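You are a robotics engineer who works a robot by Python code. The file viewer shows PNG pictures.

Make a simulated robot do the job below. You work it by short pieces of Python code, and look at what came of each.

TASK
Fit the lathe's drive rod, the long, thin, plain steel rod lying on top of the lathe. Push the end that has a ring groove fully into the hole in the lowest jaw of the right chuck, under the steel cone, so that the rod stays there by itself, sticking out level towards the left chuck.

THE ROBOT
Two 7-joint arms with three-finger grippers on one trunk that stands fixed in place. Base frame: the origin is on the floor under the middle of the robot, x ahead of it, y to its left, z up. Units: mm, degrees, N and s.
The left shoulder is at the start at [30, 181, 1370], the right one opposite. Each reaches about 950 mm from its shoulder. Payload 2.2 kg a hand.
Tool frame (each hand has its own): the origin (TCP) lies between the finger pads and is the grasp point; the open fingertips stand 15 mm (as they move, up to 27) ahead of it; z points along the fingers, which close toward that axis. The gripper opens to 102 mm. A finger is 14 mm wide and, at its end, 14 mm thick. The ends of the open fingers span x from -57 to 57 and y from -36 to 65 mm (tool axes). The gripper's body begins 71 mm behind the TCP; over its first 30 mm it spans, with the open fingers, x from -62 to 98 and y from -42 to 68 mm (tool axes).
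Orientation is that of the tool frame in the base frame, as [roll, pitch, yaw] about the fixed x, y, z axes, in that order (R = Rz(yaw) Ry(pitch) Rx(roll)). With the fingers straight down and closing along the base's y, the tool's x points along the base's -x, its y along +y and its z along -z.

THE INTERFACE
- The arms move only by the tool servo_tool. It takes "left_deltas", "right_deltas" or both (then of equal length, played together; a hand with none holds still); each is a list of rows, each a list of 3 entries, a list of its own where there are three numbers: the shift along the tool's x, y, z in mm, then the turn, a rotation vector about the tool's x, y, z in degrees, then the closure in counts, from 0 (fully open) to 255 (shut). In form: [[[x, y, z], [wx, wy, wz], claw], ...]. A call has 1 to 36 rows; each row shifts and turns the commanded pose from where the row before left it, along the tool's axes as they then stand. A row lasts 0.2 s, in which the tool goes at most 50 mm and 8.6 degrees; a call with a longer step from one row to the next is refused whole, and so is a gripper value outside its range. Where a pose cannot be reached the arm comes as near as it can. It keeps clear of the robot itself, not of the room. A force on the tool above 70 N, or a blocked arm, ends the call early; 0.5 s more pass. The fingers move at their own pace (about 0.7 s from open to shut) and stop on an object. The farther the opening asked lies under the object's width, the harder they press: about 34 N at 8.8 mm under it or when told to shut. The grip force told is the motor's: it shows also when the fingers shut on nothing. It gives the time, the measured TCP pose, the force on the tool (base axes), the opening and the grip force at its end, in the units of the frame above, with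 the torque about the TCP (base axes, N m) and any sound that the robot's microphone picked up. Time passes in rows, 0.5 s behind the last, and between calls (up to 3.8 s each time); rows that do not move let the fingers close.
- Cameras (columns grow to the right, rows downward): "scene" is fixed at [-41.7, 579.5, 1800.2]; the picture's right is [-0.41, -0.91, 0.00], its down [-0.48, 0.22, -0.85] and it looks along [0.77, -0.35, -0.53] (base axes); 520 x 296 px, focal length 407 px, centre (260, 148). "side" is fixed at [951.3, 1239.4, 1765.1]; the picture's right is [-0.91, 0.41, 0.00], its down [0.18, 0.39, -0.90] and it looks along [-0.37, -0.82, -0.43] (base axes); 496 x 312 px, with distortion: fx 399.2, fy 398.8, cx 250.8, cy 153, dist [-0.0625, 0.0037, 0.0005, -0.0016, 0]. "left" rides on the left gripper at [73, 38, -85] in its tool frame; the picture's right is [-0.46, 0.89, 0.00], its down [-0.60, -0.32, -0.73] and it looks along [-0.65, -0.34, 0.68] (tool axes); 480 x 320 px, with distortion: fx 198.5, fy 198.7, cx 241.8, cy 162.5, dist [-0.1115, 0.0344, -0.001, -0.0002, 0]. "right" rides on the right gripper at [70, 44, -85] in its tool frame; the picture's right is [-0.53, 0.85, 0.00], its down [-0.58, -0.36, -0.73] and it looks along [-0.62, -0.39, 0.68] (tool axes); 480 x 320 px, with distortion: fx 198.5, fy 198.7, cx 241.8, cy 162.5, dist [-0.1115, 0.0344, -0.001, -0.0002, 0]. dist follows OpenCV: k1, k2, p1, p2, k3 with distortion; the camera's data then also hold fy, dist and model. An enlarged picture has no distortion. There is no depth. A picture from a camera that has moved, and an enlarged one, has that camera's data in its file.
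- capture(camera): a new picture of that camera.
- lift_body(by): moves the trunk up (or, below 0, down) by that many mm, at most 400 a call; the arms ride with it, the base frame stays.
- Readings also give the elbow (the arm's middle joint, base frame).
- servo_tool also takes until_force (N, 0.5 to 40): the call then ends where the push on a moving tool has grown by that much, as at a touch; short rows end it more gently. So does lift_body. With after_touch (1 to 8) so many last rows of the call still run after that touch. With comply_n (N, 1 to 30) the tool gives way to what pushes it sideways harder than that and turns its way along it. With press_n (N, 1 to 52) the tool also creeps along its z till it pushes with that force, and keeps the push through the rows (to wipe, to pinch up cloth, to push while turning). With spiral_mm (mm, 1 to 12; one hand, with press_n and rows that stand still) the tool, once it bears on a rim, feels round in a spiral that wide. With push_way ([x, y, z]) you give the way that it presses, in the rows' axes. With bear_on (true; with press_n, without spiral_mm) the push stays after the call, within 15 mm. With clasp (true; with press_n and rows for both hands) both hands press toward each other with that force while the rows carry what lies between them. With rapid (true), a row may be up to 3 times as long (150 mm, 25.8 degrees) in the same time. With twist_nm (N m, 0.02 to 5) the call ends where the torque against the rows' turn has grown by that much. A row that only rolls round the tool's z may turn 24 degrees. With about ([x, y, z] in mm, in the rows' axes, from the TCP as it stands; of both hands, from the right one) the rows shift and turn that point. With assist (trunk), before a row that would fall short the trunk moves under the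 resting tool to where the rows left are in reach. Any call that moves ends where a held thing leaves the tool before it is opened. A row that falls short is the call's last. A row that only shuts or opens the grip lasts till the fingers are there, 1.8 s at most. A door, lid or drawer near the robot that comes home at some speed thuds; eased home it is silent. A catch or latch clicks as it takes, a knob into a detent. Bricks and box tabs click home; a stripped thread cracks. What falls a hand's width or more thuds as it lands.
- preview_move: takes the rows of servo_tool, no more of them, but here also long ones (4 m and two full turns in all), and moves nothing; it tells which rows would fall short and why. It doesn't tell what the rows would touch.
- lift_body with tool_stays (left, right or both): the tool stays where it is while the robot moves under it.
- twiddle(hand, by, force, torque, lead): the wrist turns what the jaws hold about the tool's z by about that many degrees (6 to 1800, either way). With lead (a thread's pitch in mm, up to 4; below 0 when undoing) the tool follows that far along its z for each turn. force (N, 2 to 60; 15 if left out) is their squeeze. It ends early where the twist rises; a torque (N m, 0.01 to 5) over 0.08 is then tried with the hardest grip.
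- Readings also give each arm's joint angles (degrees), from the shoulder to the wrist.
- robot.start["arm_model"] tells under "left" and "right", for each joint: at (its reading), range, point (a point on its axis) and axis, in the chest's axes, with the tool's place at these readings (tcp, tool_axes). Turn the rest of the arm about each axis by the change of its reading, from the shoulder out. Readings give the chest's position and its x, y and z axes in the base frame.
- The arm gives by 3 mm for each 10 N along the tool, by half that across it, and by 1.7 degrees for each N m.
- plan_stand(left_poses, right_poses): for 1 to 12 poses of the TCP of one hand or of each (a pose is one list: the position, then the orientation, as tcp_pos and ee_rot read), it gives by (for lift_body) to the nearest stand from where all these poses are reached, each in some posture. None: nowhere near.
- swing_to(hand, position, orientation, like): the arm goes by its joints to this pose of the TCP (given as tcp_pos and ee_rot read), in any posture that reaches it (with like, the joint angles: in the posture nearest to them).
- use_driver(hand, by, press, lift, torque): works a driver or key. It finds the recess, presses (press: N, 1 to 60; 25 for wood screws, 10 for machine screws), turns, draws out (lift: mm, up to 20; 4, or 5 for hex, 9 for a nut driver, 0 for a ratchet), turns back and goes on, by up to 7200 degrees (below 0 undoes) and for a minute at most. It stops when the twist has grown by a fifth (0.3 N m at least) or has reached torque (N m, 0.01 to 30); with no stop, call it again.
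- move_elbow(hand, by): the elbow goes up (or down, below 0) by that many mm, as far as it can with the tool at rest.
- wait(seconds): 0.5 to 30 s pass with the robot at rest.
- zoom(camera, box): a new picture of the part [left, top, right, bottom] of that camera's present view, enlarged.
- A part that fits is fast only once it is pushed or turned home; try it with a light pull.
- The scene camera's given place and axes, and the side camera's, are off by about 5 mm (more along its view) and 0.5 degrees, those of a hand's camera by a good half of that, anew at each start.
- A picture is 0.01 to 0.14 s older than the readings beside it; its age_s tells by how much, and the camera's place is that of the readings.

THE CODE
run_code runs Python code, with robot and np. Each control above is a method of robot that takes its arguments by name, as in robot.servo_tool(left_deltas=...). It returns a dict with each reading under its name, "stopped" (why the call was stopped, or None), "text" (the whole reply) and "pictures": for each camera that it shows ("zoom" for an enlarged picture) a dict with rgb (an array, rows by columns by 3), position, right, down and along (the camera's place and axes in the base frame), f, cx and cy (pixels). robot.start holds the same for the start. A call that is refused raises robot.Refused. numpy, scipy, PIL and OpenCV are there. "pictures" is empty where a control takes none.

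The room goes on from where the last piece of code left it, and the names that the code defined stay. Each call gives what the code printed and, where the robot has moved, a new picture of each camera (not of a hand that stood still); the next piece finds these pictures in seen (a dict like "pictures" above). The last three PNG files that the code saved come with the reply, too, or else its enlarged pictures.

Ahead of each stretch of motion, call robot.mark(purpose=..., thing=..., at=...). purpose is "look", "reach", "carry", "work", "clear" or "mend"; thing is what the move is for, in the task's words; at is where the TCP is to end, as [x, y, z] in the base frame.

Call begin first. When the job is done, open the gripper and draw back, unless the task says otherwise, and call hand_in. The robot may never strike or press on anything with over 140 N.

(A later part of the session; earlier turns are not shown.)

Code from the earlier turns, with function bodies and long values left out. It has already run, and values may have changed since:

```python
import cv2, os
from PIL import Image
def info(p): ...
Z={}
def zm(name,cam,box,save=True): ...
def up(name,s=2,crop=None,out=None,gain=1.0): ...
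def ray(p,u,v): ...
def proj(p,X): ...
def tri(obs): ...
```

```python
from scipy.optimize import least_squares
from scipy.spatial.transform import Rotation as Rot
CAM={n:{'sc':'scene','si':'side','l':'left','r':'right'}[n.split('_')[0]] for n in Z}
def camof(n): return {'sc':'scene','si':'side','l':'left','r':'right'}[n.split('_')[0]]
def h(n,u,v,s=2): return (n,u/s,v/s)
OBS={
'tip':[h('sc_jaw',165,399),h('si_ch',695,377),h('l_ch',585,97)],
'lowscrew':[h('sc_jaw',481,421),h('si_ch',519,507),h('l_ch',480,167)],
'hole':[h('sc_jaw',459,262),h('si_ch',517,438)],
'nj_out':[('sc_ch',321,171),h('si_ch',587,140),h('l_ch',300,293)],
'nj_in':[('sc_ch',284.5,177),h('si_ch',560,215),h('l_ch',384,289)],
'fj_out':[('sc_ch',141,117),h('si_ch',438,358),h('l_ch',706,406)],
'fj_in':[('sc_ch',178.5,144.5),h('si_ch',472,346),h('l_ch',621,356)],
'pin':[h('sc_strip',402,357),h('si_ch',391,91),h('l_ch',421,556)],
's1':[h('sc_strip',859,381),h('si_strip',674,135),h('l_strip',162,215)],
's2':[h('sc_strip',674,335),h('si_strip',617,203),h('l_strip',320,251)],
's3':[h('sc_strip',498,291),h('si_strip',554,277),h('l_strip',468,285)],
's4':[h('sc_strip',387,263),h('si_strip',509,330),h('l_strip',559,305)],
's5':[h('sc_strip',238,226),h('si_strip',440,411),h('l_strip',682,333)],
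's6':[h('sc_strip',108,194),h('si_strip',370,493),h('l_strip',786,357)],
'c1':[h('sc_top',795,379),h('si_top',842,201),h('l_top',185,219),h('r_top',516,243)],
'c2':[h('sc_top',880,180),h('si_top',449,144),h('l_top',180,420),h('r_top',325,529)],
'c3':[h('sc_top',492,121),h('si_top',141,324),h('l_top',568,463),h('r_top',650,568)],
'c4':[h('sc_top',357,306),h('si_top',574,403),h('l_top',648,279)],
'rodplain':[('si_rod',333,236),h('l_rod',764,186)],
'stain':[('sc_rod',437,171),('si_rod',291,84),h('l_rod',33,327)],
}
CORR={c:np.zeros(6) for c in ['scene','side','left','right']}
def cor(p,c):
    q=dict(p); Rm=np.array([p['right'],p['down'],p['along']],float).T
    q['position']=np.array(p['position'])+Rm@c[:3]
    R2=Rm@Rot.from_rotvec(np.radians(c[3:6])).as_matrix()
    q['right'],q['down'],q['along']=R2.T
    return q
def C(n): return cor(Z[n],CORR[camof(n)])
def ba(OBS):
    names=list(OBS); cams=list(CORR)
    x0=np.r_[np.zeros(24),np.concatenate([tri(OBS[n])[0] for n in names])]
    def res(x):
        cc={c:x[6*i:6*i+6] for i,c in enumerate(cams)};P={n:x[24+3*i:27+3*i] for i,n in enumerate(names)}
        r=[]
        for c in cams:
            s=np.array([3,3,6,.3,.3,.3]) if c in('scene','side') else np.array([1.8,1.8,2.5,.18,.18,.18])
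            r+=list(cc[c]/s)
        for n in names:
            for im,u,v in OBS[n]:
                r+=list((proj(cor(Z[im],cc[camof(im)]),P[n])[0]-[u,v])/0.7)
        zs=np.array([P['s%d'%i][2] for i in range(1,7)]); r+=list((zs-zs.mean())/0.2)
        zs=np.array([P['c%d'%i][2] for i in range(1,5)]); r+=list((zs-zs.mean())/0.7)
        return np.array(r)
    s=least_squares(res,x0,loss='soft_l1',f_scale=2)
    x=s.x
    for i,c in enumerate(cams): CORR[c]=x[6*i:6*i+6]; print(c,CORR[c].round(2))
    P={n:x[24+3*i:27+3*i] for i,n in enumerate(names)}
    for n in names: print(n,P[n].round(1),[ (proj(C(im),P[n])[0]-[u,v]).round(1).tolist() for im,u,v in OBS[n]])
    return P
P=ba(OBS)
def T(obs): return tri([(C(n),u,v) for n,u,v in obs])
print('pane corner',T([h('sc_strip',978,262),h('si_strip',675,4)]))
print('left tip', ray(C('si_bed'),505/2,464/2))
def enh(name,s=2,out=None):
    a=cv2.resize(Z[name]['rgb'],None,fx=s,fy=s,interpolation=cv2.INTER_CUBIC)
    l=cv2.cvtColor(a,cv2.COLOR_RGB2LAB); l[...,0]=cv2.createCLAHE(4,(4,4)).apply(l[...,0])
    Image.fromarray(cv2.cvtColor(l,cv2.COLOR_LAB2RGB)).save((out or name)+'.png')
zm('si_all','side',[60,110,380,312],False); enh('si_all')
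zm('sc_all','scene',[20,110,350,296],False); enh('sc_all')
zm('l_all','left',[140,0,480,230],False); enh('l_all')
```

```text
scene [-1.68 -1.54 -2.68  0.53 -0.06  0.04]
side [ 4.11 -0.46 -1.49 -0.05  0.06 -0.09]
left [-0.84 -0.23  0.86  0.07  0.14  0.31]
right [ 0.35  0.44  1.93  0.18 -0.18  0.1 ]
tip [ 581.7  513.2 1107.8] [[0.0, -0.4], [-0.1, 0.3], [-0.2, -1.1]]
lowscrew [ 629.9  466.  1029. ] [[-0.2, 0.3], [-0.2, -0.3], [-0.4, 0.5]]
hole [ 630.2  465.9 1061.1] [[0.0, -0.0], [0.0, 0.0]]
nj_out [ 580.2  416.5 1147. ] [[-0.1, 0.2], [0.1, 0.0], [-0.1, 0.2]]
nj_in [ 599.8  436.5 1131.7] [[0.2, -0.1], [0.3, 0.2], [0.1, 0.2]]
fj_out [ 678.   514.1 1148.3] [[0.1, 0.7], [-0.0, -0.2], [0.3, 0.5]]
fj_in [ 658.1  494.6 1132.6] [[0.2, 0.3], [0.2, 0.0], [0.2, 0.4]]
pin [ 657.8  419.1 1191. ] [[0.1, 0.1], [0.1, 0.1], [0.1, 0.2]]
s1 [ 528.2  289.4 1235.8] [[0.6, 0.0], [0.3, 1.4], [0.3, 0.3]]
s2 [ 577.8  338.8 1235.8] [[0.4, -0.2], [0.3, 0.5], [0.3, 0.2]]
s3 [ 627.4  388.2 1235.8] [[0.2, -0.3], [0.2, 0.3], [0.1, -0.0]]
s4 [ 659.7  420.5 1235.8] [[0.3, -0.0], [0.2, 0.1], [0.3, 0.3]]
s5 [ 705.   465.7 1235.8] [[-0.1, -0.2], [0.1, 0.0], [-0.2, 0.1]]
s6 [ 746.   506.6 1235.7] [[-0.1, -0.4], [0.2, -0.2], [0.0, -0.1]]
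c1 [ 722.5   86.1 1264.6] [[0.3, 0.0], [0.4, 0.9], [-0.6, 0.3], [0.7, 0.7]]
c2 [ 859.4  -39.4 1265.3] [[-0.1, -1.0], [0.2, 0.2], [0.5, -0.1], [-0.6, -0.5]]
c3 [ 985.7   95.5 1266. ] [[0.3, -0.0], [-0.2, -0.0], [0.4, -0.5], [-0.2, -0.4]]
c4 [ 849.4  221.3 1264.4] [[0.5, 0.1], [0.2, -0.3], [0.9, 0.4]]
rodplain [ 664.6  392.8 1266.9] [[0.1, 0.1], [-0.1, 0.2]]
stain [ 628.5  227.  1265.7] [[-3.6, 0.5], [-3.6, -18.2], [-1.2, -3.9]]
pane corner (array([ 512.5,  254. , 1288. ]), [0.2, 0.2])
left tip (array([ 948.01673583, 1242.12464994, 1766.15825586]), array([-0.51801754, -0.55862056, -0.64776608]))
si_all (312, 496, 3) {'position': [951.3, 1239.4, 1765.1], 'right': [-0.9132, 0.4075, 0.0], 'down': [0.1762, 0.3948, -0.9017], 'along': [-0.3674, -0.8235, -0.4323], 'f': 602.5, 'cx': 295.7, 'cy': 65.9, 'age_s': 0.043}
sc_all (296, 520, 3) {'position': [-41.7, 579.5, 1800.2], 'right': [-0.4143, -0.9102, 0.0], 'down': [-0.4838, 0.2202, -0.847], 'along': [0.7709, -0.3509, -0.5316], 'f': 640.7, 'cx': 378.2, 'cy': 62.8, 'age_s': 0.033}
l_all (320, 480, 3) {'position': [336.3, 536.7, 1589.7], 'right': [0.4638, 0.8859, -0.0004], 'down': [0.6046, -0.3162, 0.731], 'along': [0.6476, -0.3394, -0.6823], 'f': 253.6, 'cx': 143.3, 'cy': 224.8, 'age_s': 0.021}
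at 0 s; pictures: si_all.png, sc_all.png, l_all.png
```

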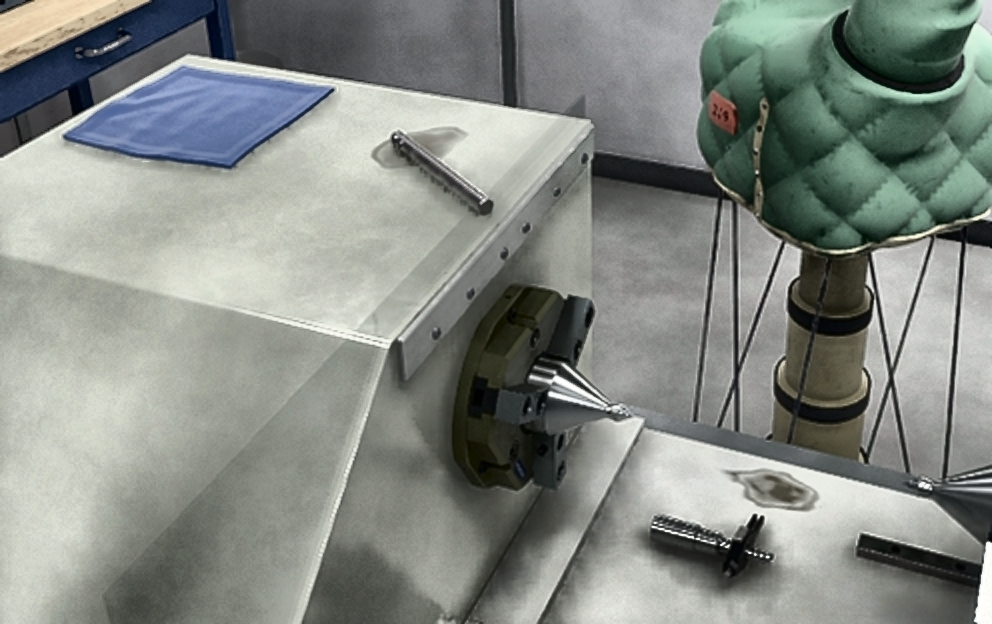

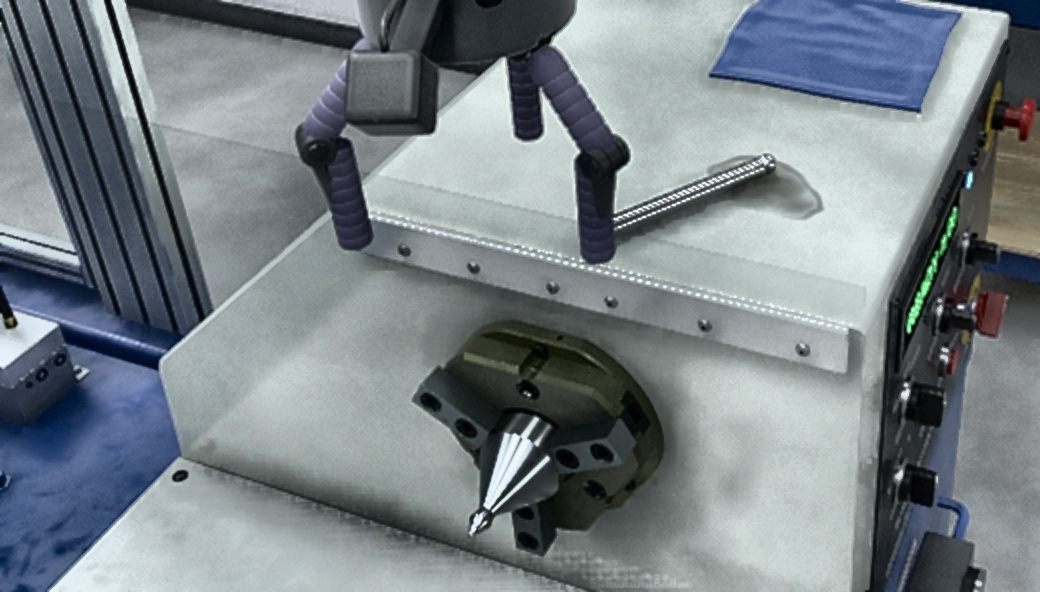

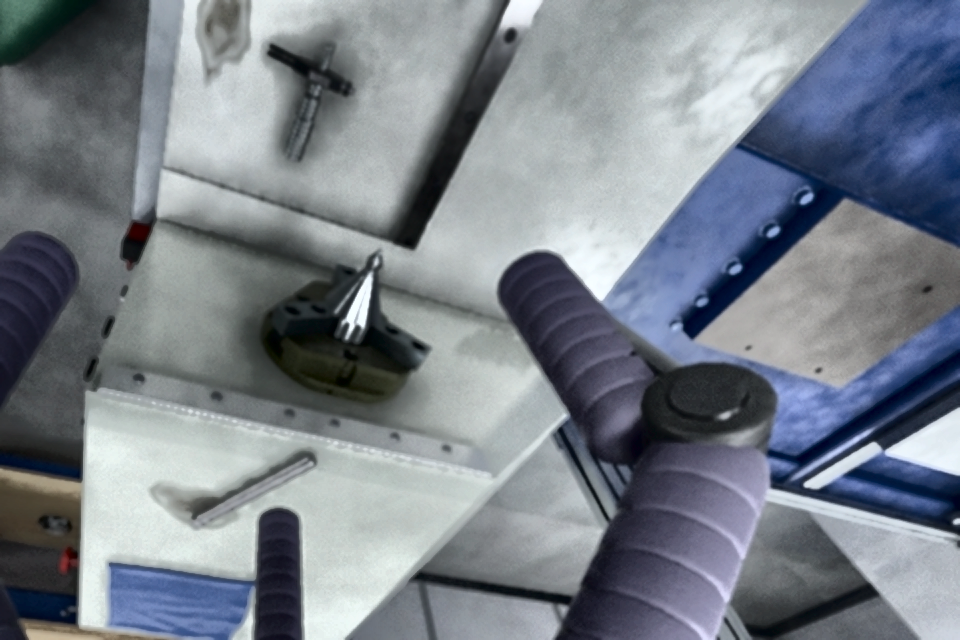

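```python
del OBS['stain']
P=ba(OBS)
def onz(n,u,v,z):
    o,d=ray(C(n),u,v); return (o+d*(z-o[2])/d[2]).round(1)
print('groove end',onz('r_rod',408/2,444/2,P['rodplain'][2]))
def draw_cyl(n,A,B,r,s=2,rings=(0,1),out=None,img=None,col=(255,0,0)):
    p=C(n); a=cv2.resize(Z[n]['rgb'],None,fx=s,fy=s,interpolation=cv2.INTER_CUBIC).copy() if img is None else img
    d=(B-A)/np.linalg.norm(B-A); e1=np.cross(d,np.array(p['position'])-A); e1/=np.linalg.norm(e1); e2=np.cross(d,e1)
    def pl(X): cv2.polylines(a,[np.round(proj(p,X)*s*16).astype(np.int32)],False,col,1,cv2.LINE_AA,4)
    for sg in(1,-1): pl(np.array([A+sg*r*e1,B+sg*r*e1]))
    th=np.linspace(0,2*np.pi,50)[:,None]
    for t in rings: pl(A+(B-A)*t+r*(np.cos(th)*e1+np.sin(th)*e2))
    return a
A=P['rodplain'];B=onz('r_rod',408/2,444/2,A[2]); print(np.linalg.norm(B-A))
ims=[cv2.resize(draw_cyl(n,A,B,8),(900,570)) for n in['sc_rod','si_rod','l_rod','r_rod']]
Image.fromarray(np.vstack([np.hstack(ims[:2]),np.hstack(ims[2:])])).save('fit.png')
zm('sc_g','scene',[95,40,235,200],False); up('sc_g',2,gain=1.3)
zm('si_g','side',[285,10,405,110],False); up('si_g',2,gain=1.3)
```

```text
scene [-0.26 -1.82 -3.7   0.5  -0.12 -0.01]
side [ 3.79 -0.84 -0.79 -0.13  0.1   0.06]
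left [-0.16 -0.19  1.04  0.11  0.06  0.2 ]
right [ 0.27  0.18  1.94  0.2  -0.15  0.08]
tip [ 581.8  512.9 1106.4] [[0.0, -0.4], [-0.1, 0.3], [-0.2, -1.1]]
lowscrew [ 630.   465.7 1027.5] [[-0.1, 0.2], [-0.1, -0.2], [-0.2, 0.5]]
hole [ 630.3  465.6 1059.7] [[0.0, -0.1], [0.1, 0.1]]
nj_out [ 580.3  416.1 1145.8] [[-0.2, 0.2], [-0.2, -0.2], [-0.1, 0.0]]
nj_in [ 599.9  436.2 1130.5] [[0.1, -0.0], [0.1, 0.1], [0.0, 0.1]]
fj_out [ 678.1  513.9 1147.3] [[0.2, 0.6], [0.1, -0.1], [0.2, 0.6]]
fj_in [ 658.1  494.3 1131.5] [[0.2, 0.2], [0.3, 0.1], [0.1, 0.5]]
pin [ 657.8  418.9 1190.2] [[-0.1, 0.1], [-0.0, -0.0], [-0.0, 0.1]]
s1 [ 528.1  288.9 1235.1] [[0.3, 0.2], [-0.2, 0.7], [0.1, -0.1]]
s2 [ 577.7  338.5 1235. ] [[0.1, -0.0], [-0.0, -0.0], [0.1, -0.1]]
s3 [ 627.4  387.9 1235. ] [[-0.1, -0.1], [-0.0, -0.1], [-0.1, -0.2]]
s4 [ 659.7  420.3 1235. ] [[0.1, 0.1], [0.1, -0.1], [0.2, 0.2]]
s5 [ 705.   465.6 1235. ] [[-0.2, -0.1], [0.1, 0.0], [-0.3, 0.1]]
s6 [ 746.   506.5 1235. ] [[-0.1, -0.4], [0.2, -0.1], [-0.0, 0.0]]
c1 [ 722.    86.3 1264.5] [[-0.2, 0.2], [0.0, 0.2], [-0.9, -0.1], [0.6, 0.7]]
c2 [ 858.6  -38.9 1265.3] [[-0.3, -0.8], [-0.0, -0.1], [0.2, -0.5], [-0.6, -0.6]]
c3 [ 984.9   95.9 1266.1] [[0.2, 0.0], [-0.2, 0.2], [0.2, -0.4], [-0.2, -0.3]]
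c4 [ 848.9  221.4 1264.2] [[0.3, 0.2], [0.1, -0.4], [0.6, 0.4]]
rodplain [ 664.6  392.9 1266.4] [[-0.1, -0.2], [0.1, -0.2]]
groove end [ 699.9  236.4 1266.4]
160.40983039249002
sc_g (296, 520, 3) {'position': [-41.7, 579.5, 1800.2], 'right': [-0.4143, -0.9102, 0.0], 'down': [-0.4838, 0.2202, -0.847], 'along': [0.7709, -0.3509, -0.5316], 'f': 752.3, 'cx': 435.8, 'cy': 199.8, 'age_s': 0.033}
si_g (312, 496, 3) {'position': [951.3, 1239.4, 1765.1], 'right': [-0.9132, 0.4075, 0.0], 'down': [0.1762, 0.3948, -0.9017], 'along': [-0.3674, -0.8235, -0.4323], 'f': 1208.4, 'cx': -42.2, 'cy': 441.9, 'age_s': 0.043}
at 0 s; pictures: fit.png, sc_g.png, si_g.png
```

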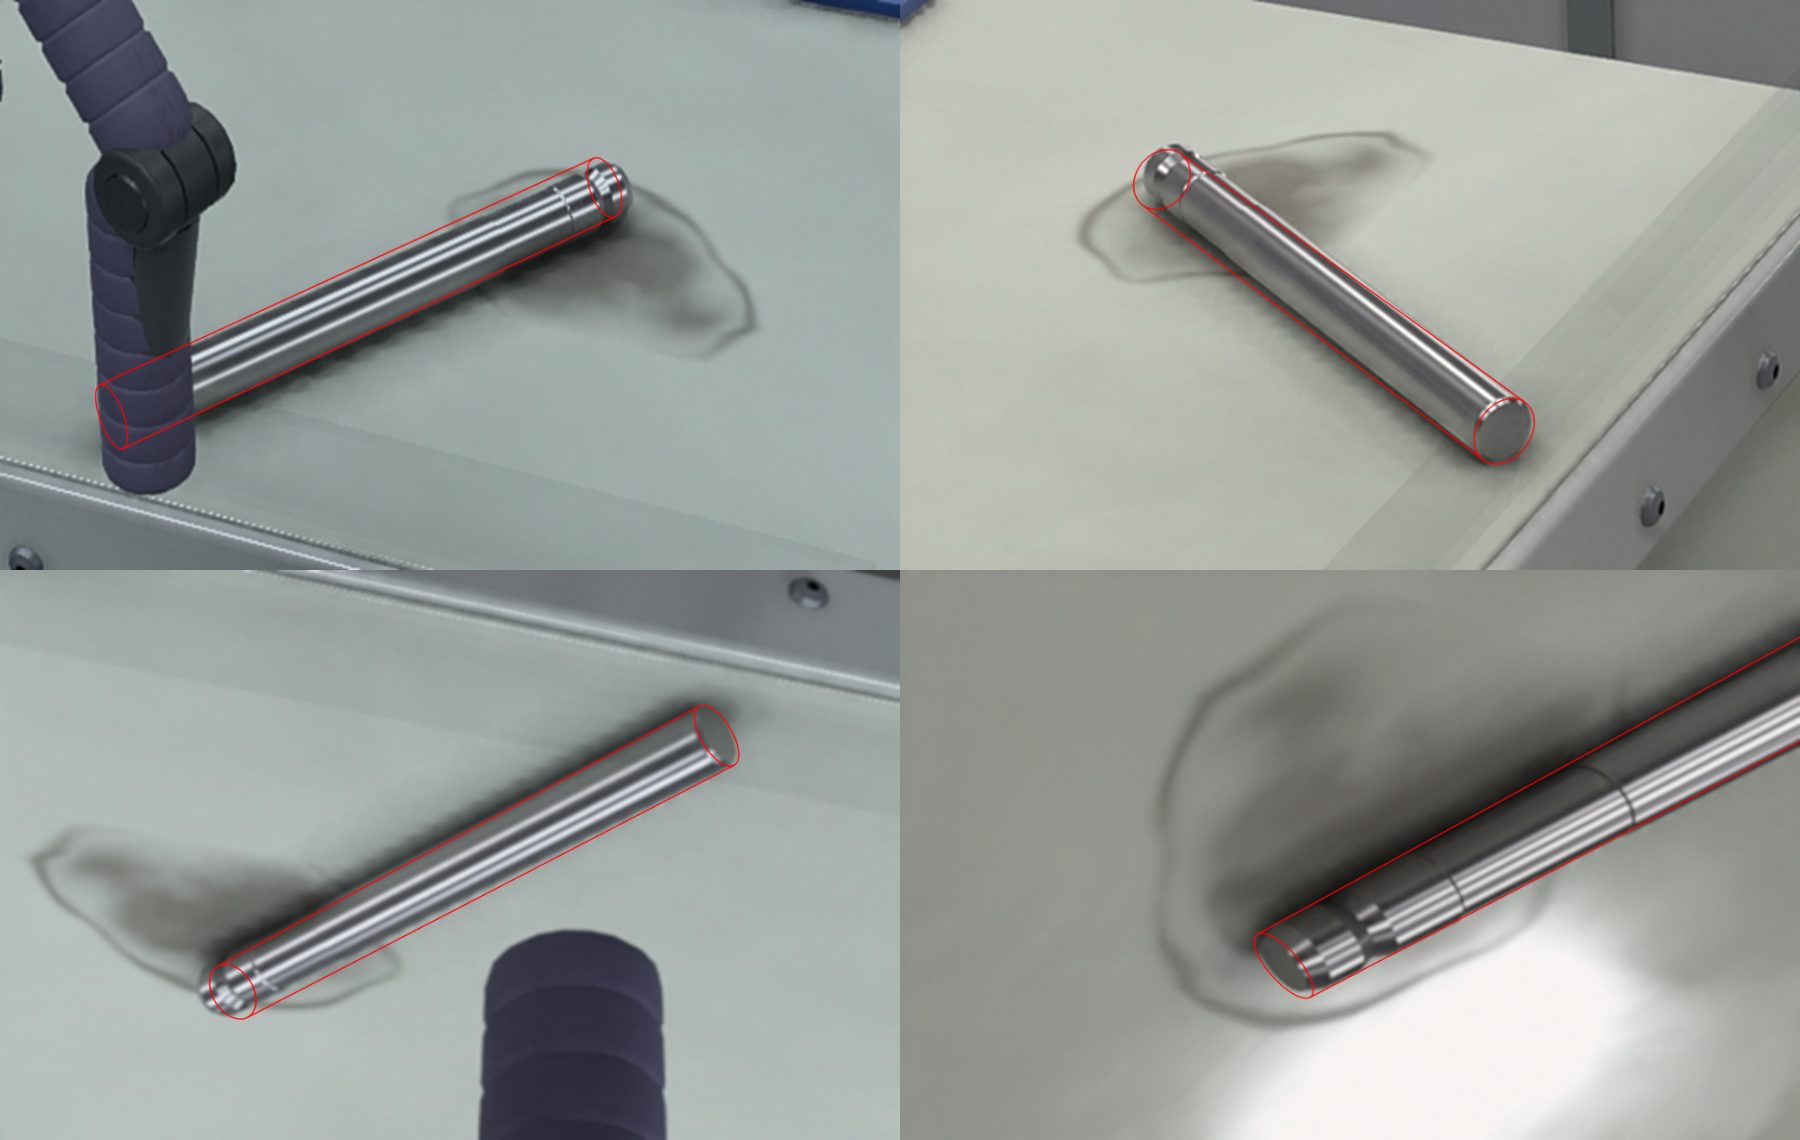

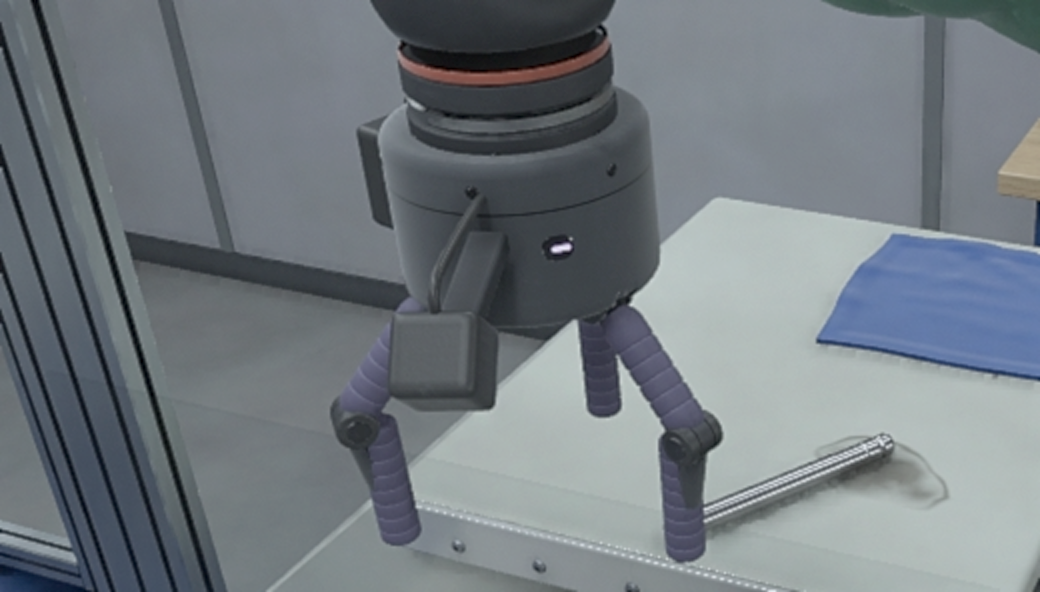

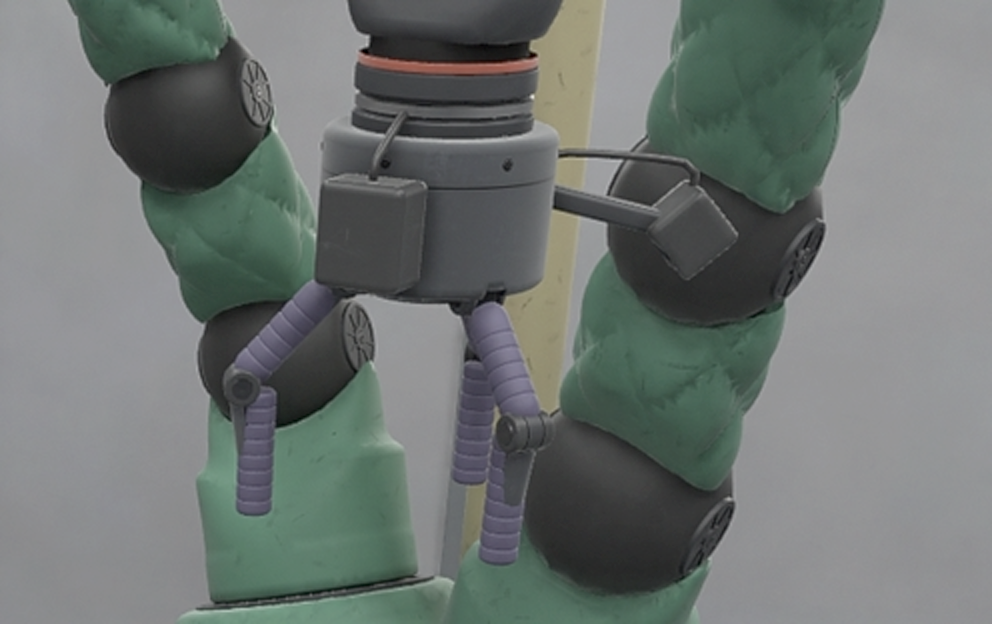

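```python
def along(n,u,v,A,B):
    o,d=ray(C(n),u,v); e=(B-A)/np.linalg.norm(B-A)
    s=np.linalg.lstsq(np.c_[e,-d],o-A,rcond=None)[0]; return round(s[0],1), round(float(np.linalg.norm(A+s[0]*e-o-s[1]*d)),1)
for nm,u,v in[('groove',484,402),('m1',577,350),('m2',752,256)]: print(nm,along('r_rod',u/2,v/2,B,A))
print('sc groove',along('sc_rod',343,103,B,A),'m1',along('sc_rod',326,110,B,A))
print('l groove',along('l_rod',247,463,B,A) if 0 else along('l_rod',247/2,463/2,B,A),'m1',along('l_rod',285/2,444/2,B,A))
H=P['hole'].copy(); wv=P['s6']-P['s1']; wv[2]=0; wv/=np.linalg.norm(wv); av=np.array([-wv[1],wv[0],0]); zv=np.array([0,0,1.])
def L(X): X=np.array(X)-H; return np.round([X@av,X@wv,X[2]],1)
print(av,wv)
for k in P: print(k,L(P[k]))
for nm,o in {'bedcorner':[h('si_bed',222,394),h('l_bed',126,343)],'work end':[h('si_bed',358,543),h('l_bed',466,89)],'dog':[h('si_bed',343,499),h('l_bed',340,101)]}.items():
    X,e=T(o); print(nm,X,e,L(X))
def Rof(rpy): return Rot.from_euler('xyz',rpy,degrees=True).as_matrix()
st=robot.start; R0=Rof(st['left_ee_rot']); p0=np.array(st['left_tcp_pos'])
for nm,o in {'f90':[h('sc_g',401,535),h('si_g',499,562)],'f-30':[h('sc_g',686,551),h('si_g',470,483)],'f210':[h('sc_g',604,409),h('si_g',254,514)]}.items():
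    X,e=T(o); print(nm,(R0.T@(X-p0)).round(1),e)
def rpy(R): return Rot.from_matrix(R).as_euler('xyz',degrees=True).round(2).tolist()
xr=(A-np.array([700.0,230.5,A[2]])); xr/=np.linalg.norm(xr)
Rg=np.c_[xr,np.cross(-zv,xr),-zv]
pg=A-46*xr-6*Rg[:,1]; pg[2]=1288
def Rins(t):
    t=np.radians(t); z=np.sin(t)*wv-np.cos(t)*zv; return np.c_[av,np.cross(z,av),z]
def rows_between(poses,claws):
    rows=[]
    for (pa,Ra),(pb,Rb),c in zip(poses[:-1],poses[1:],claws):
        rows.append([(Ra.T@(pb-pa)).tolist(),Rot.from_matrix(Ra.T@Rb).as_rotvec(degrees=True).tolist(),int(round(c))])
    return rows
print(pg,rpy(Rg))
for t in(45,60):
    Ri=Rins(t); off=Ri@np.array([0,5,20.])
    ps=[(p0,R0),(pg+[0,0,70],Rg),(pg,Rg),(pg+[0,0,70],Rg),(H+150*av+[0,0,290],Rins(t/3)),(H+140*av-off,Ri),(H+70*av-off,Ri)]
    print(robot.preview_move(left_deltas=rows_between(ps,[0]*6))['text'])
```

```text
groove (np.float64(10.9), 0.1)
m1 (np.float64(23.8), 0.2)
m2 (np.float64(46.2), 0.8)
sc groove (np.float64(4.4), 1.6) m1 (np.float64(14.7), 1.5)
l groove (np.float64(1.2), 2.2) m1 (np.float64(14.3), 1.7)
[-0.70644291  0.70777003  0.        ] [0.70777003 0.70644291 0.        ]
tip [67.7 -0.9 46.7]
lowscrew [  0.2  -0.1 -32.2]
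hole [0. 0. 0.]
nj_out [  0.3 -70.4  86.1]
nj_in [  0.7 -42.3  70.9]
fj_out [ 0.4 68.  87.6]
fj_in [ 0.6 40.  71.8]
pin [-52.5 -13.5 130.5]
s1 [ -52.8 -197.1  175.4]
s2 [ -52.9 -127.   175.4]
s3 [-52.9 -56.9 175.4]
s4 [-52.8 -11.2 175.4]
s5 [-52.8  52.9 175.4]
s6 [-52.8 110.8 175.3]
c1 [-333.2 -203.1  204.8]
c2 [-518.4 -194.8  205.7]
c3 [-512.2  -10.2  206.4]
c4 [-327.3  -17.7  204.6]
rodplain [-75.7 -27.1 206.7]
bedcorner [462.4 300.7 906.1] [0.8, 0.8] [   1.9 -235.3 -153.6]
work end [445.9 534.5 910.2] [0.1, 0.1] [ 179.   -81.8 -149.5]
dog [421.9 472.4 897.7] [0.7, 0.7] [ 152.  -142.7 -162. ]
f90 [ 4.2 57.2 13.7] [0.3, 0.3]
f-30 [ 54.4 -30.1  13.8] [0.4, 0.4]
f210 [-46.7 -29.8  13.6] [0.4, 0.4]
[ 668.50065301  346.64520274 1288.        ] [180.0, 0.0, 102.32]
every row is in reach
every row is in reach
at 0 s; pictures: scene, side
```

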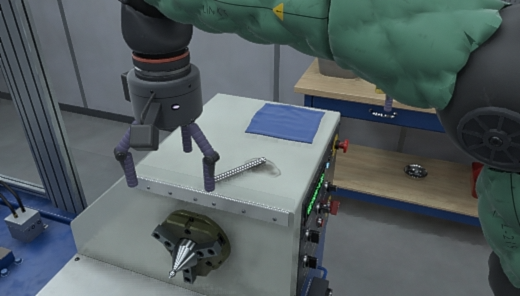

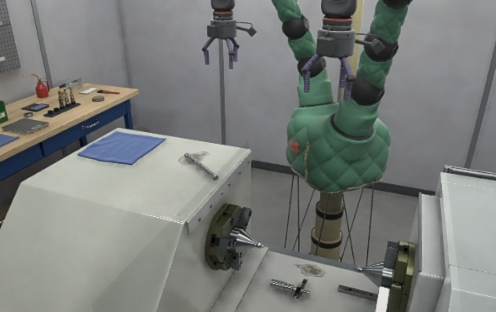

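```python
zm('si_rg','side',[190,30,260,80],False); up('si_rg',2,gain=1.3)
for c,pre,bx in(('left','l',[[120,70,180,115],[310,75,370,120],[215,175,265,215]]),('right','r',[[105,80,165,125],[310,70,370,115],[218,180,268,220]])):
    ims=[]
    for i,b in enumerate(bx):
        zm(f'{pre}_f{i}',c,b,False); ims.append(Z[f'{pre}_f{i}']['rgb'])
    Image.fromarray(np.hstack(ims)).save(pre+'_f.png')
```

```text
si_rg (312, 496, 3) {'position': [951.3, 1239.4, 1765.1], 'right': [-0.9132, 0.4075, 0.0], 'down': [0.1762, 0.3948, -0.9017], 'along': [-0.3674, -0.8235, -0.4323], 'f': 2449.0, 'cx': 407.0, 'cy': 761.0, 'age_s': 0.043}
l_f0 (320, 480, 3) {'position': [336.3, 536.7, 1589.7], 'right': [0.4638, 0.8859, -0.0004], 'down': [0.6046, -0.3162, 0.731], 'along': [0.6476, -0.3394, -0.6823], 'f': 1275.8, 'cx': 857.2, 'cy': 629.6, 'age_s': 0.021}
l_f1 (320, 480, 3) {'position': [336.3, 536.7, 1589.7], 'right': [0.4638, 0.8859, -0.0004], 'down': [0.6046, -0.3162, 0.731], 'along': [0.6476, -0.3394, -0.6823], 'f': 1278.0, 'cx': -422.8, 'cy': 597.9, 'age_s': 0.021}
l_f2 (320, 480, 3) {'position': [336.3, 536.7, 1589.7], 'right': [0.4638, 0.8859, -0.0004], 'down': [0.6046, -0.3162, 0.731], 'along': [0.6476, -0.3394, -0.6823], 'f': 1568.6, 'cx': 254.4, 'cy': -99.0, 'age_s': 0.021}
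r_f0 (320, 480, 3) {'position': [425.1, 56.4, 1558.6], 'right': [0.5338, 0.8457, -0.0029], 'down': [0.5785, -0.3626, 0.7307], 'along': [0.6168, -0.3917, -0.6827], 'f': 1280.3, 'cx': 962.9, 'cy': 566.1, 'age_s': 0.014}
r_f1 (320, 480, 3) {'position': [425.1, 56.4, 1558.6], 'right': [0.5338, 0.8457, -0.0029], 'down': [0.5785, -0.3626, 0.7307], 'along': [0.6168, -0.3917, -0.6827], 'f': 1271.2, 'cx': -420.4, 'cy': 629.6, 'age_s': 0.014}
r_f2 (320, 480, 3) {'position': [425.1, 56.4, 1558.6], 'right': [0.5338, 0.8457, -0.0029], 'down': [0.5785, -0.3626, 0.7307], 'along': [0.6168, -0.3917, -0.6827], 'f': 1561.8, 'cx': 230.1, 'cy': -137.9, 'age_s': 0.014}
at 0 s; pictures: si_rg.png, l_f.png, r_f.png
```

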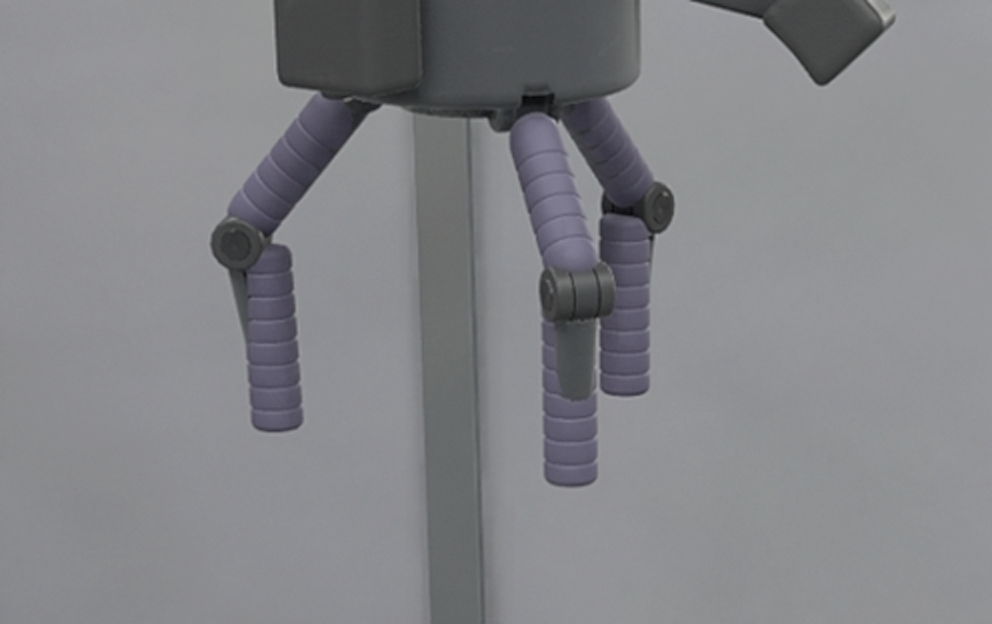

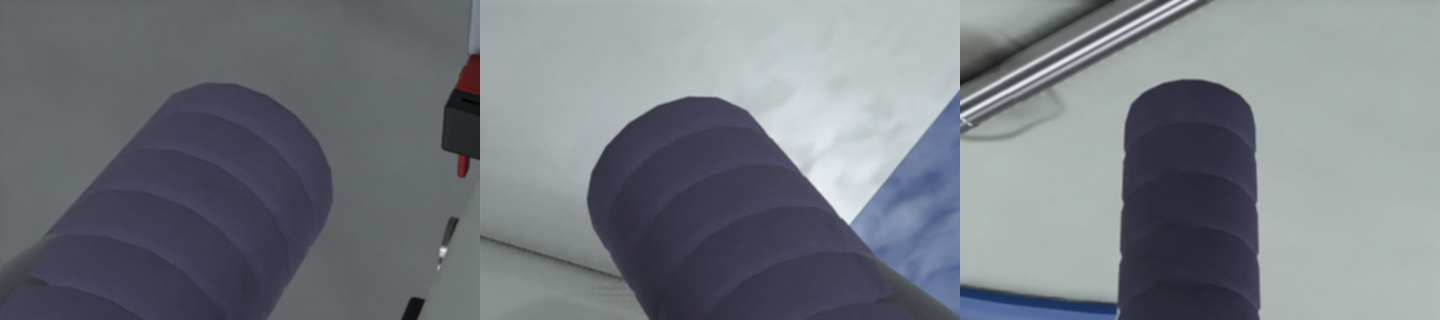

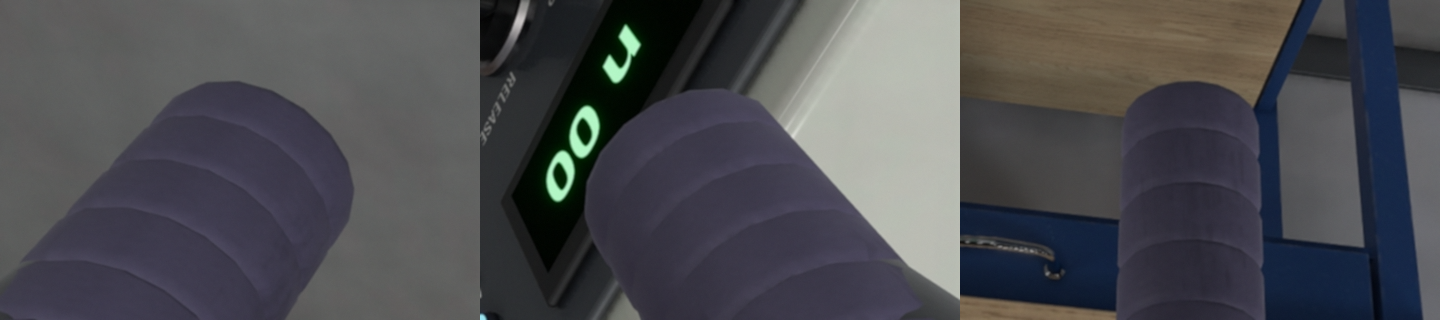

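```python
SIL=[]
def addsil(im,hand,ang,pts,s=1,du=0,st=robot.start):
    for u,v in pts: SIL.append((im,np.array(st[hand+'_tcp_pos']),Rof(st[hand+'_ee_rot']),ang,(u-du)/s,v/s))
addsil('l_f0','left',-30,[(212,83),(245,86),(295,110),(325,155),(332,190),(315,238),(175,93),(140,134),(90,190)])
addsil('l_f1','left',90,[(700,97),(660,105),(615,140),(588,198),(605,240),(745,110),(775,143),(820,195)],du=480)
addsil('l_f2','left',210,[(1190,79),(1140,93),(1240,93),(1125,135),(1255,135),(1120,240),(1259,240)],du=960)
addsil('r_f0','right',-30,[(230,81),(275,92),(325,128),(353,188),(335,243),(180,94),(140,136),(85,195)])
addsil('r_f1','right',90,[(710,89),(660,99),(615,132),(585,198),(605,255),(760,102),(800,143),(850,200)],du=480)
addsil('r_f2','right',210,[(1192,82),(1140,96),(1245,96),(1123,140),(1259,140),(1119,240),(1263,240)],du=960)
addsil('si_rg','right',210,[(277,431),(251,415),(302,415)],2);addsil('si_rg','right',90,[(571,487),(544,470),(597,470)],2);addsil('si_rg','right',-30,[(625,395),(600,380),(650,380)],2)
addsil('si_g','left',210,[(254,517),(237,505),(272,505)],2);addsil('si_g','left',90,[(499,565),(480,553),(518,553)],2);addsil('si_g','left',-30,[(470,486),(452,475),(488,475)],2)
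addsil('sc_g','left',90,[(401,546),(381,528),(420,522)],2);addsil('sc_g','left',-30,[(686,561),(666,540),(706,540)],2);addsil('sc_g','left',210,[(604,417),(586,400),(621,400)],2)
def fsdf(o,d,ang,r,zt,rad=7.0,rr=1.0):
    c=np.array([r*np.cos(np.radians(ang)),r*np.sin(np.radians(ang)),zt])
    t=(c-o)@d+np.linspace(-35,15,401); X=o+t[:,None]*d-c
    q1=np.hypot(X[:,0],X[:,1])-(rad-rr); q2=X[:,2]+rr
    return (np.minimum(np.maximum(q1,q2),0)+np.hypot(np.maximum(q1,0),np.maximum(q2,0))-rr).min()
OBS['m1']=[('sc_rod',326,110),h('l_rod',285,444),h('r_rod',577,350)]
def ba2(OBS,verbose=True):
    names=list(OBS); cams=list(CORR)
    x0=np.r_[np.concatenate([CORR[c] for c in cams]),np.concatenate([T(OBS[n])[0] for n in names]),57.5,15,7]
    def res(x):
        cc={c:x[6*i:6*i+6] for i,c in enumerate(cams)};P={n:x[24+3*i:27+3*i] for i,n in enumerate(names)}
        cache={}
        def cz(im):
            if im not in cache: cache[im]=cor(Z[im],cc[camof(im)])
            return cache[im]
        r=[]
        for c in cams:
            s=np.array([3,3,6,.3,.3,.3]) if c in('scene','side') else np.array([1.8,1.8,3,.2,.2,.2])
            r+=list(cc[c]/s)
        for n in names:
            for im,u,v in OBS[n]: r+=list((proj(cz(im),P[n])[0]-[u,v])/(2 if n=='m1' else 0.7))
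        zs=np.array([P['s%d'%i][2] for i in range(1,7)]); r+=list((zs-zs.mean())/0.2)
        zs=np.array([P['c%d'%i][2] for i in range(1,5)]); r+=list((zs-zs.mean())/0.7)
        r.append((P['m1'][2]-P['rodplain'][2])/0.4)
        for im,p,R,ang,u,v in SIL:
            o,d=ray(cz(im),u,v); r.append(fsdf(R.T@(o-p),R.T@d,ang,*x[-3:])/(0.2 if camof(im) in('left','right') else 0.6))
        r+=[(x[-3]-57.5)/0.5,(x[-2]-15)/0.4,(x[-1]-7)/.3]
        return np.array(r)
    s=least_squares(res,x0,loss='soft_l1',f_scale=2,diff_step=None,max_nfev=40); x=s.x
    for i,c in enumerate(cams): CORR[c]=x[6*i:6*i+6]; print(c,CORR[c].round(2))
    P={n:x[24+3*i:27+3*i] for i,n in enumerate(names)}
    for n in names: print(n,P[n].round(1),[ (proj(C(im),P[n])[0]-[u,v]).round(1).tolist() for im,u,v in OBS[n]])
    print(x[-3:],s.fun[-3-len(SIL):-3].round(1))
    return P
P=ba2(OBS)
print('left cam in tool',R0.T@(C('l_f0')['position']-p0))
```

```text
scene [-4.31 -3.27  1.48  0.35 -0.03  0.02]
side [ 2.72 -0.21  1.01 -0.23  0.04 -0.08]
left [1.84 0.51 5.29 0.22 0.11 0.23]
right [ 4.74 -5.53 11.19 -0.25 -0.09  0.3 ]
tip [ 584.2  514.1 1105.6] [[0.1, -0.4], [-0.1, 0.3], [-0.0, -1.4]]
lowscrew [ 632.3  467.  1026.6] [[-0.2, 0.2], [-0.2, -0.2], [-0.3, 0.3]]
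hole [ 632.5  466.9 1058.7] [[0.0, -0.0], [0.1, 0.1]]
nj_out [ 582.9  417.5 1144.6] [[-0.2, 0.2], [-0.2, -0.2], [-0.1, -0.0]]
nj_in [ 602.4  437.5 1129.4] [[0.2, -0.1], [0.1, 0.1], [0.1, 0.0]]
fj_out [ 680.3  514.9 1146.2] [[0.2, 0.6], [-0.0, -0.1], [0.3, 0.5]]
fj_in [ 660.4  495.4 1130.4] [[0.2, 0.2], [0.2, 0.1], [0.2, 0.4]]
pin [ 660.2  420.2 1188.8] [[-0.0, 0.1], [0.0, -0.0], [-0.0, 0.1]]
s1 [ 531.1  290.6 1233.6] [[0.3, 0.1], [-0.0, 0.7], [0.1, 0.0]]
s2 [ 580.6  340.  1233.5] [[0.1, -0.1], [0.1, 0.1], [0.2, -0.0]]
s3 [ 630.   389.3 1233.5] [[0.0, -0.2], [0.0, 0.0], [-0.0, -0.1]]
s4 [ 662.1  421.5 1233.5] [[0.1, 0.1], [0.1, -0.0], [0.2, 0.2]]
s5 [ 707.2  466.7 1233.5] [[-0.2, -0.1], [0.1, 0.1], [-0.3, 0.1]]
s6 [ 748.   507.4 1233.5] [[-0.1, -0.4], [0.2, -0.1], [-0.0, 0.0]]
c1 [ 724.9   87.5 1261.4] [[0.2, 0.4], [-0.1, 0.5], [-1.4, -0.2], [1.4, 1.2]]
c2 [ 861.2  -37.1 1262.1] [[-0.7, -0.7], [0.2, -0.0], [0.0, -0.5], [-0.7, -0.0]]
c3 [ 987.4   96.9 1262.7] [[0.3, -0.0], [-0.4, 0.2], [-0.4, -0.4], [0.4, -0.5]]
c4 [ 851.3  222.9 1261.5] [[0.2, 0.3], [0.1, -0.2], [0.4, 0.4]]
rodplain [ 667.   394.2 1264.9] [[0.1, -0.5], [0.2, 0.2]]
m1 [ 694.8  255.  1265.4] [[-2.5, 1.3], [1.2, -1.5], [-2.6, -0.5]]
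[57.91990417 14.83513993  6.87140986] [-0.6 -0.   1.2 -0.4 -0.7 -0.2 -0.2 -0.6  0.4 -0.7 -0.2 -1.1 -0.3 -0.7
 -0.5  0.   0.7  0.3  0.9  0.5  0.3 -0.3  0.9  0.1 -0.4 -0.1 -0.2 -0.4
  0.6 -0.5  0.   0.9 -0.9  0.3  0.4  0.1  0.1 -0.5  0.4  0.9 -0.2 -0.1
  0.8  0.2  0.2  0.5  0.4  0.1  0.1 -0.4  0.8 -0.1 -0.1 -0.3 -0.2  0.2
  0.2 -0.5 -0.2 -0.8 -0.6 -0.   0.1  0.5 -0.   0.6 -1.2 -0.1 -0.3 -0.5
  0.  -0.   0.1 -0.6]
left cam in tool [ 71.15651155  36.77952024 -83.57006812]
at 0 s; pictures: none, as the robot has not moved
```

```python
H=P['hole'].copy(); wv=P['s6']-P['s1']; wv[2]=0; wv/=np.linalg.norm(wv); av=np.array([-wv[1],wv[0],0])
A=P['rodplain'].copy(); an=np.radians(101.8); xr=np.array([np.cos(an),np.sin(an),0])
Rg=np.c_[xr,np.cross(-zv,xr),-zv]
pg=A-52*xr-6*Rg[:,1]; pg[2]=1286
def pose(r): return np.array(r['left_tcp_pos'],float),Rof(r['left_ee_rot'])
def slerp(Ra,Rb,s): return Ra@Rot.from_rotvec(s*Rot.from_matrix(Ra.T@Rb).as_rotvec()).as_matrix()
def ease(t): t=np.clip(t,0,1); return t*t*(3-2*t)
def bez(cp,s):
    cp=[np.array(c,float) for c in cp]
    while len(cp)>1: cp=[a+(b-a)*s for a,b in zip(cp[:-1],cp[1:])]
    return cp[0]
def show(r):
    print('stopped:',r['stopped']); print('\n'.join(l for l in r['text'].split('\n') if not l.startswith('right_') and not l.startswith('chest ax')))
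def mx(rows): return max(np.linalg.norm(r[0]) for r in rows),max(np.linalg.norm(r[1]) for r in rows)
pre=pg+[0,0,42]
n=16; ss=[ease(i/n) for i in range(n+1)]
ps=[(bez([p0,pre+[-40,25,90],pre],s),slerp(R0,Rg,s)) for s in ss]
rows=rows_between(ps,[148*min(1,s*1.2) if s>0.1 else 0 for s in ss[1:]]); print(mx(rows))
print(robot.preview_move(left_deltas=rows)['text'])
robot.mark(purpose='reach',thing='drive rod',at=pg.round(1).tolist())
r=robot.servo_tool(left_deltas=rows); show(r); print(pre,rpy(Rg))
```

```text
(np.float64(36.66697006676335), np.float64(7.293107719794027))
every row is in reach
stopped: None
time: 4.8
left_tcp_pos: [670.3, 339.5, 1330.6]
left_ee_rot: [-179.9, 0.0, 102.1]
left_ft_force: [-0.4, 0.2, -0.7]
left_moment: [0.0, 0.01, -0.02]
left_finger_gap: 40.3
left_gripper_force: 0.0
left_joint angles: [7.3, 47.4, -5.0, 54.7, -20.2, 80.6, -82.3]
left_elbow: [320.4, 299.3, 1583.2]
left joints allow a turn about the tool's z of: [90.0, -250.0]
trunk travel left (down, up): [-454.0, 86.0]
chest position: [3.3, 1.9, 1368.1]
[ 671.75474878  342.08883065 1328.        ] [180.0, 0.0, 101.8]
at 5 s; pictures: scene, left, side
```

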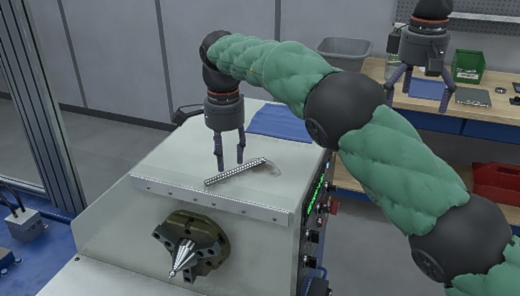

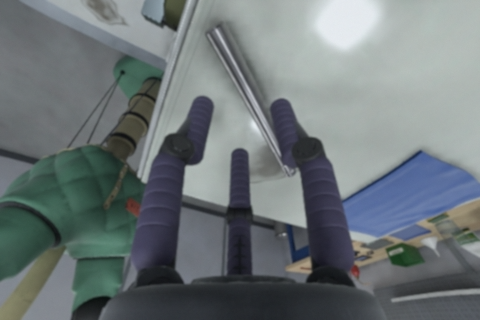

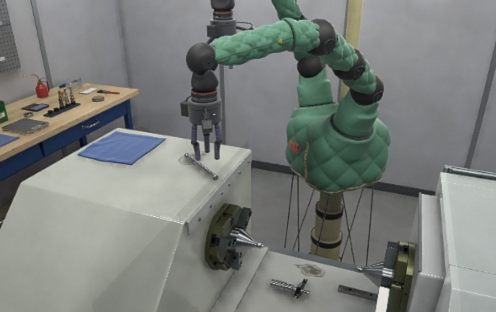

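```python
r1=r
zm('sc_p1','scene',[195,140,275,192],False); up('sc_p1',2,gain=1.2)
zm('si_p1','side',[175,135,235,185],False); up('si_p1',2,gain=1.2)
zm('l_p1','left',[170,10,330,190],False); up('l_p1',3,gain=1.1)
```

```text
sc_p1 (296, 520, 3) {'position': [-41.7, 579.5, 1800.2], 'right': [-0.4143, -0.9102, 0.0], 'down': [-0.4838, 0.2202, -0.847], 'along': [0.7709, -0.3509, -0.5316], 'f': 2314.6, 'cx': 402.3, 'cy': 45.5, 'age_s': 0.018}
si_p1 (312, 496, 3) {'position': [951.3, 1239.4, 1765.1], 'right': [-0.9132, 0.4075, 0.0], 'down': [0.1762, 0.3948, -0.9017], 'along': [-0.3674, -0.8235, -0.4323], 'f': 2477.9, 'cx': 532.5, 'cy': 112.1, 'age_s': 0.028}
l_p1 (320, 480, 3) {'position': [691.1, 418.8, 1415.2], 'right': [0.9628, -0.2704, -0.0013], 'down': [-0.1837, -0.6574, 0.7308], 'along': [-0.1986, -0.7034, -0.6825], 'f': 330.6, 'cx': 224.8, 'cy': 273.0, 'age_s': 0.039}
at 5 s; pictures: sc_p1.png, si_p1.png, l_p1.png
```

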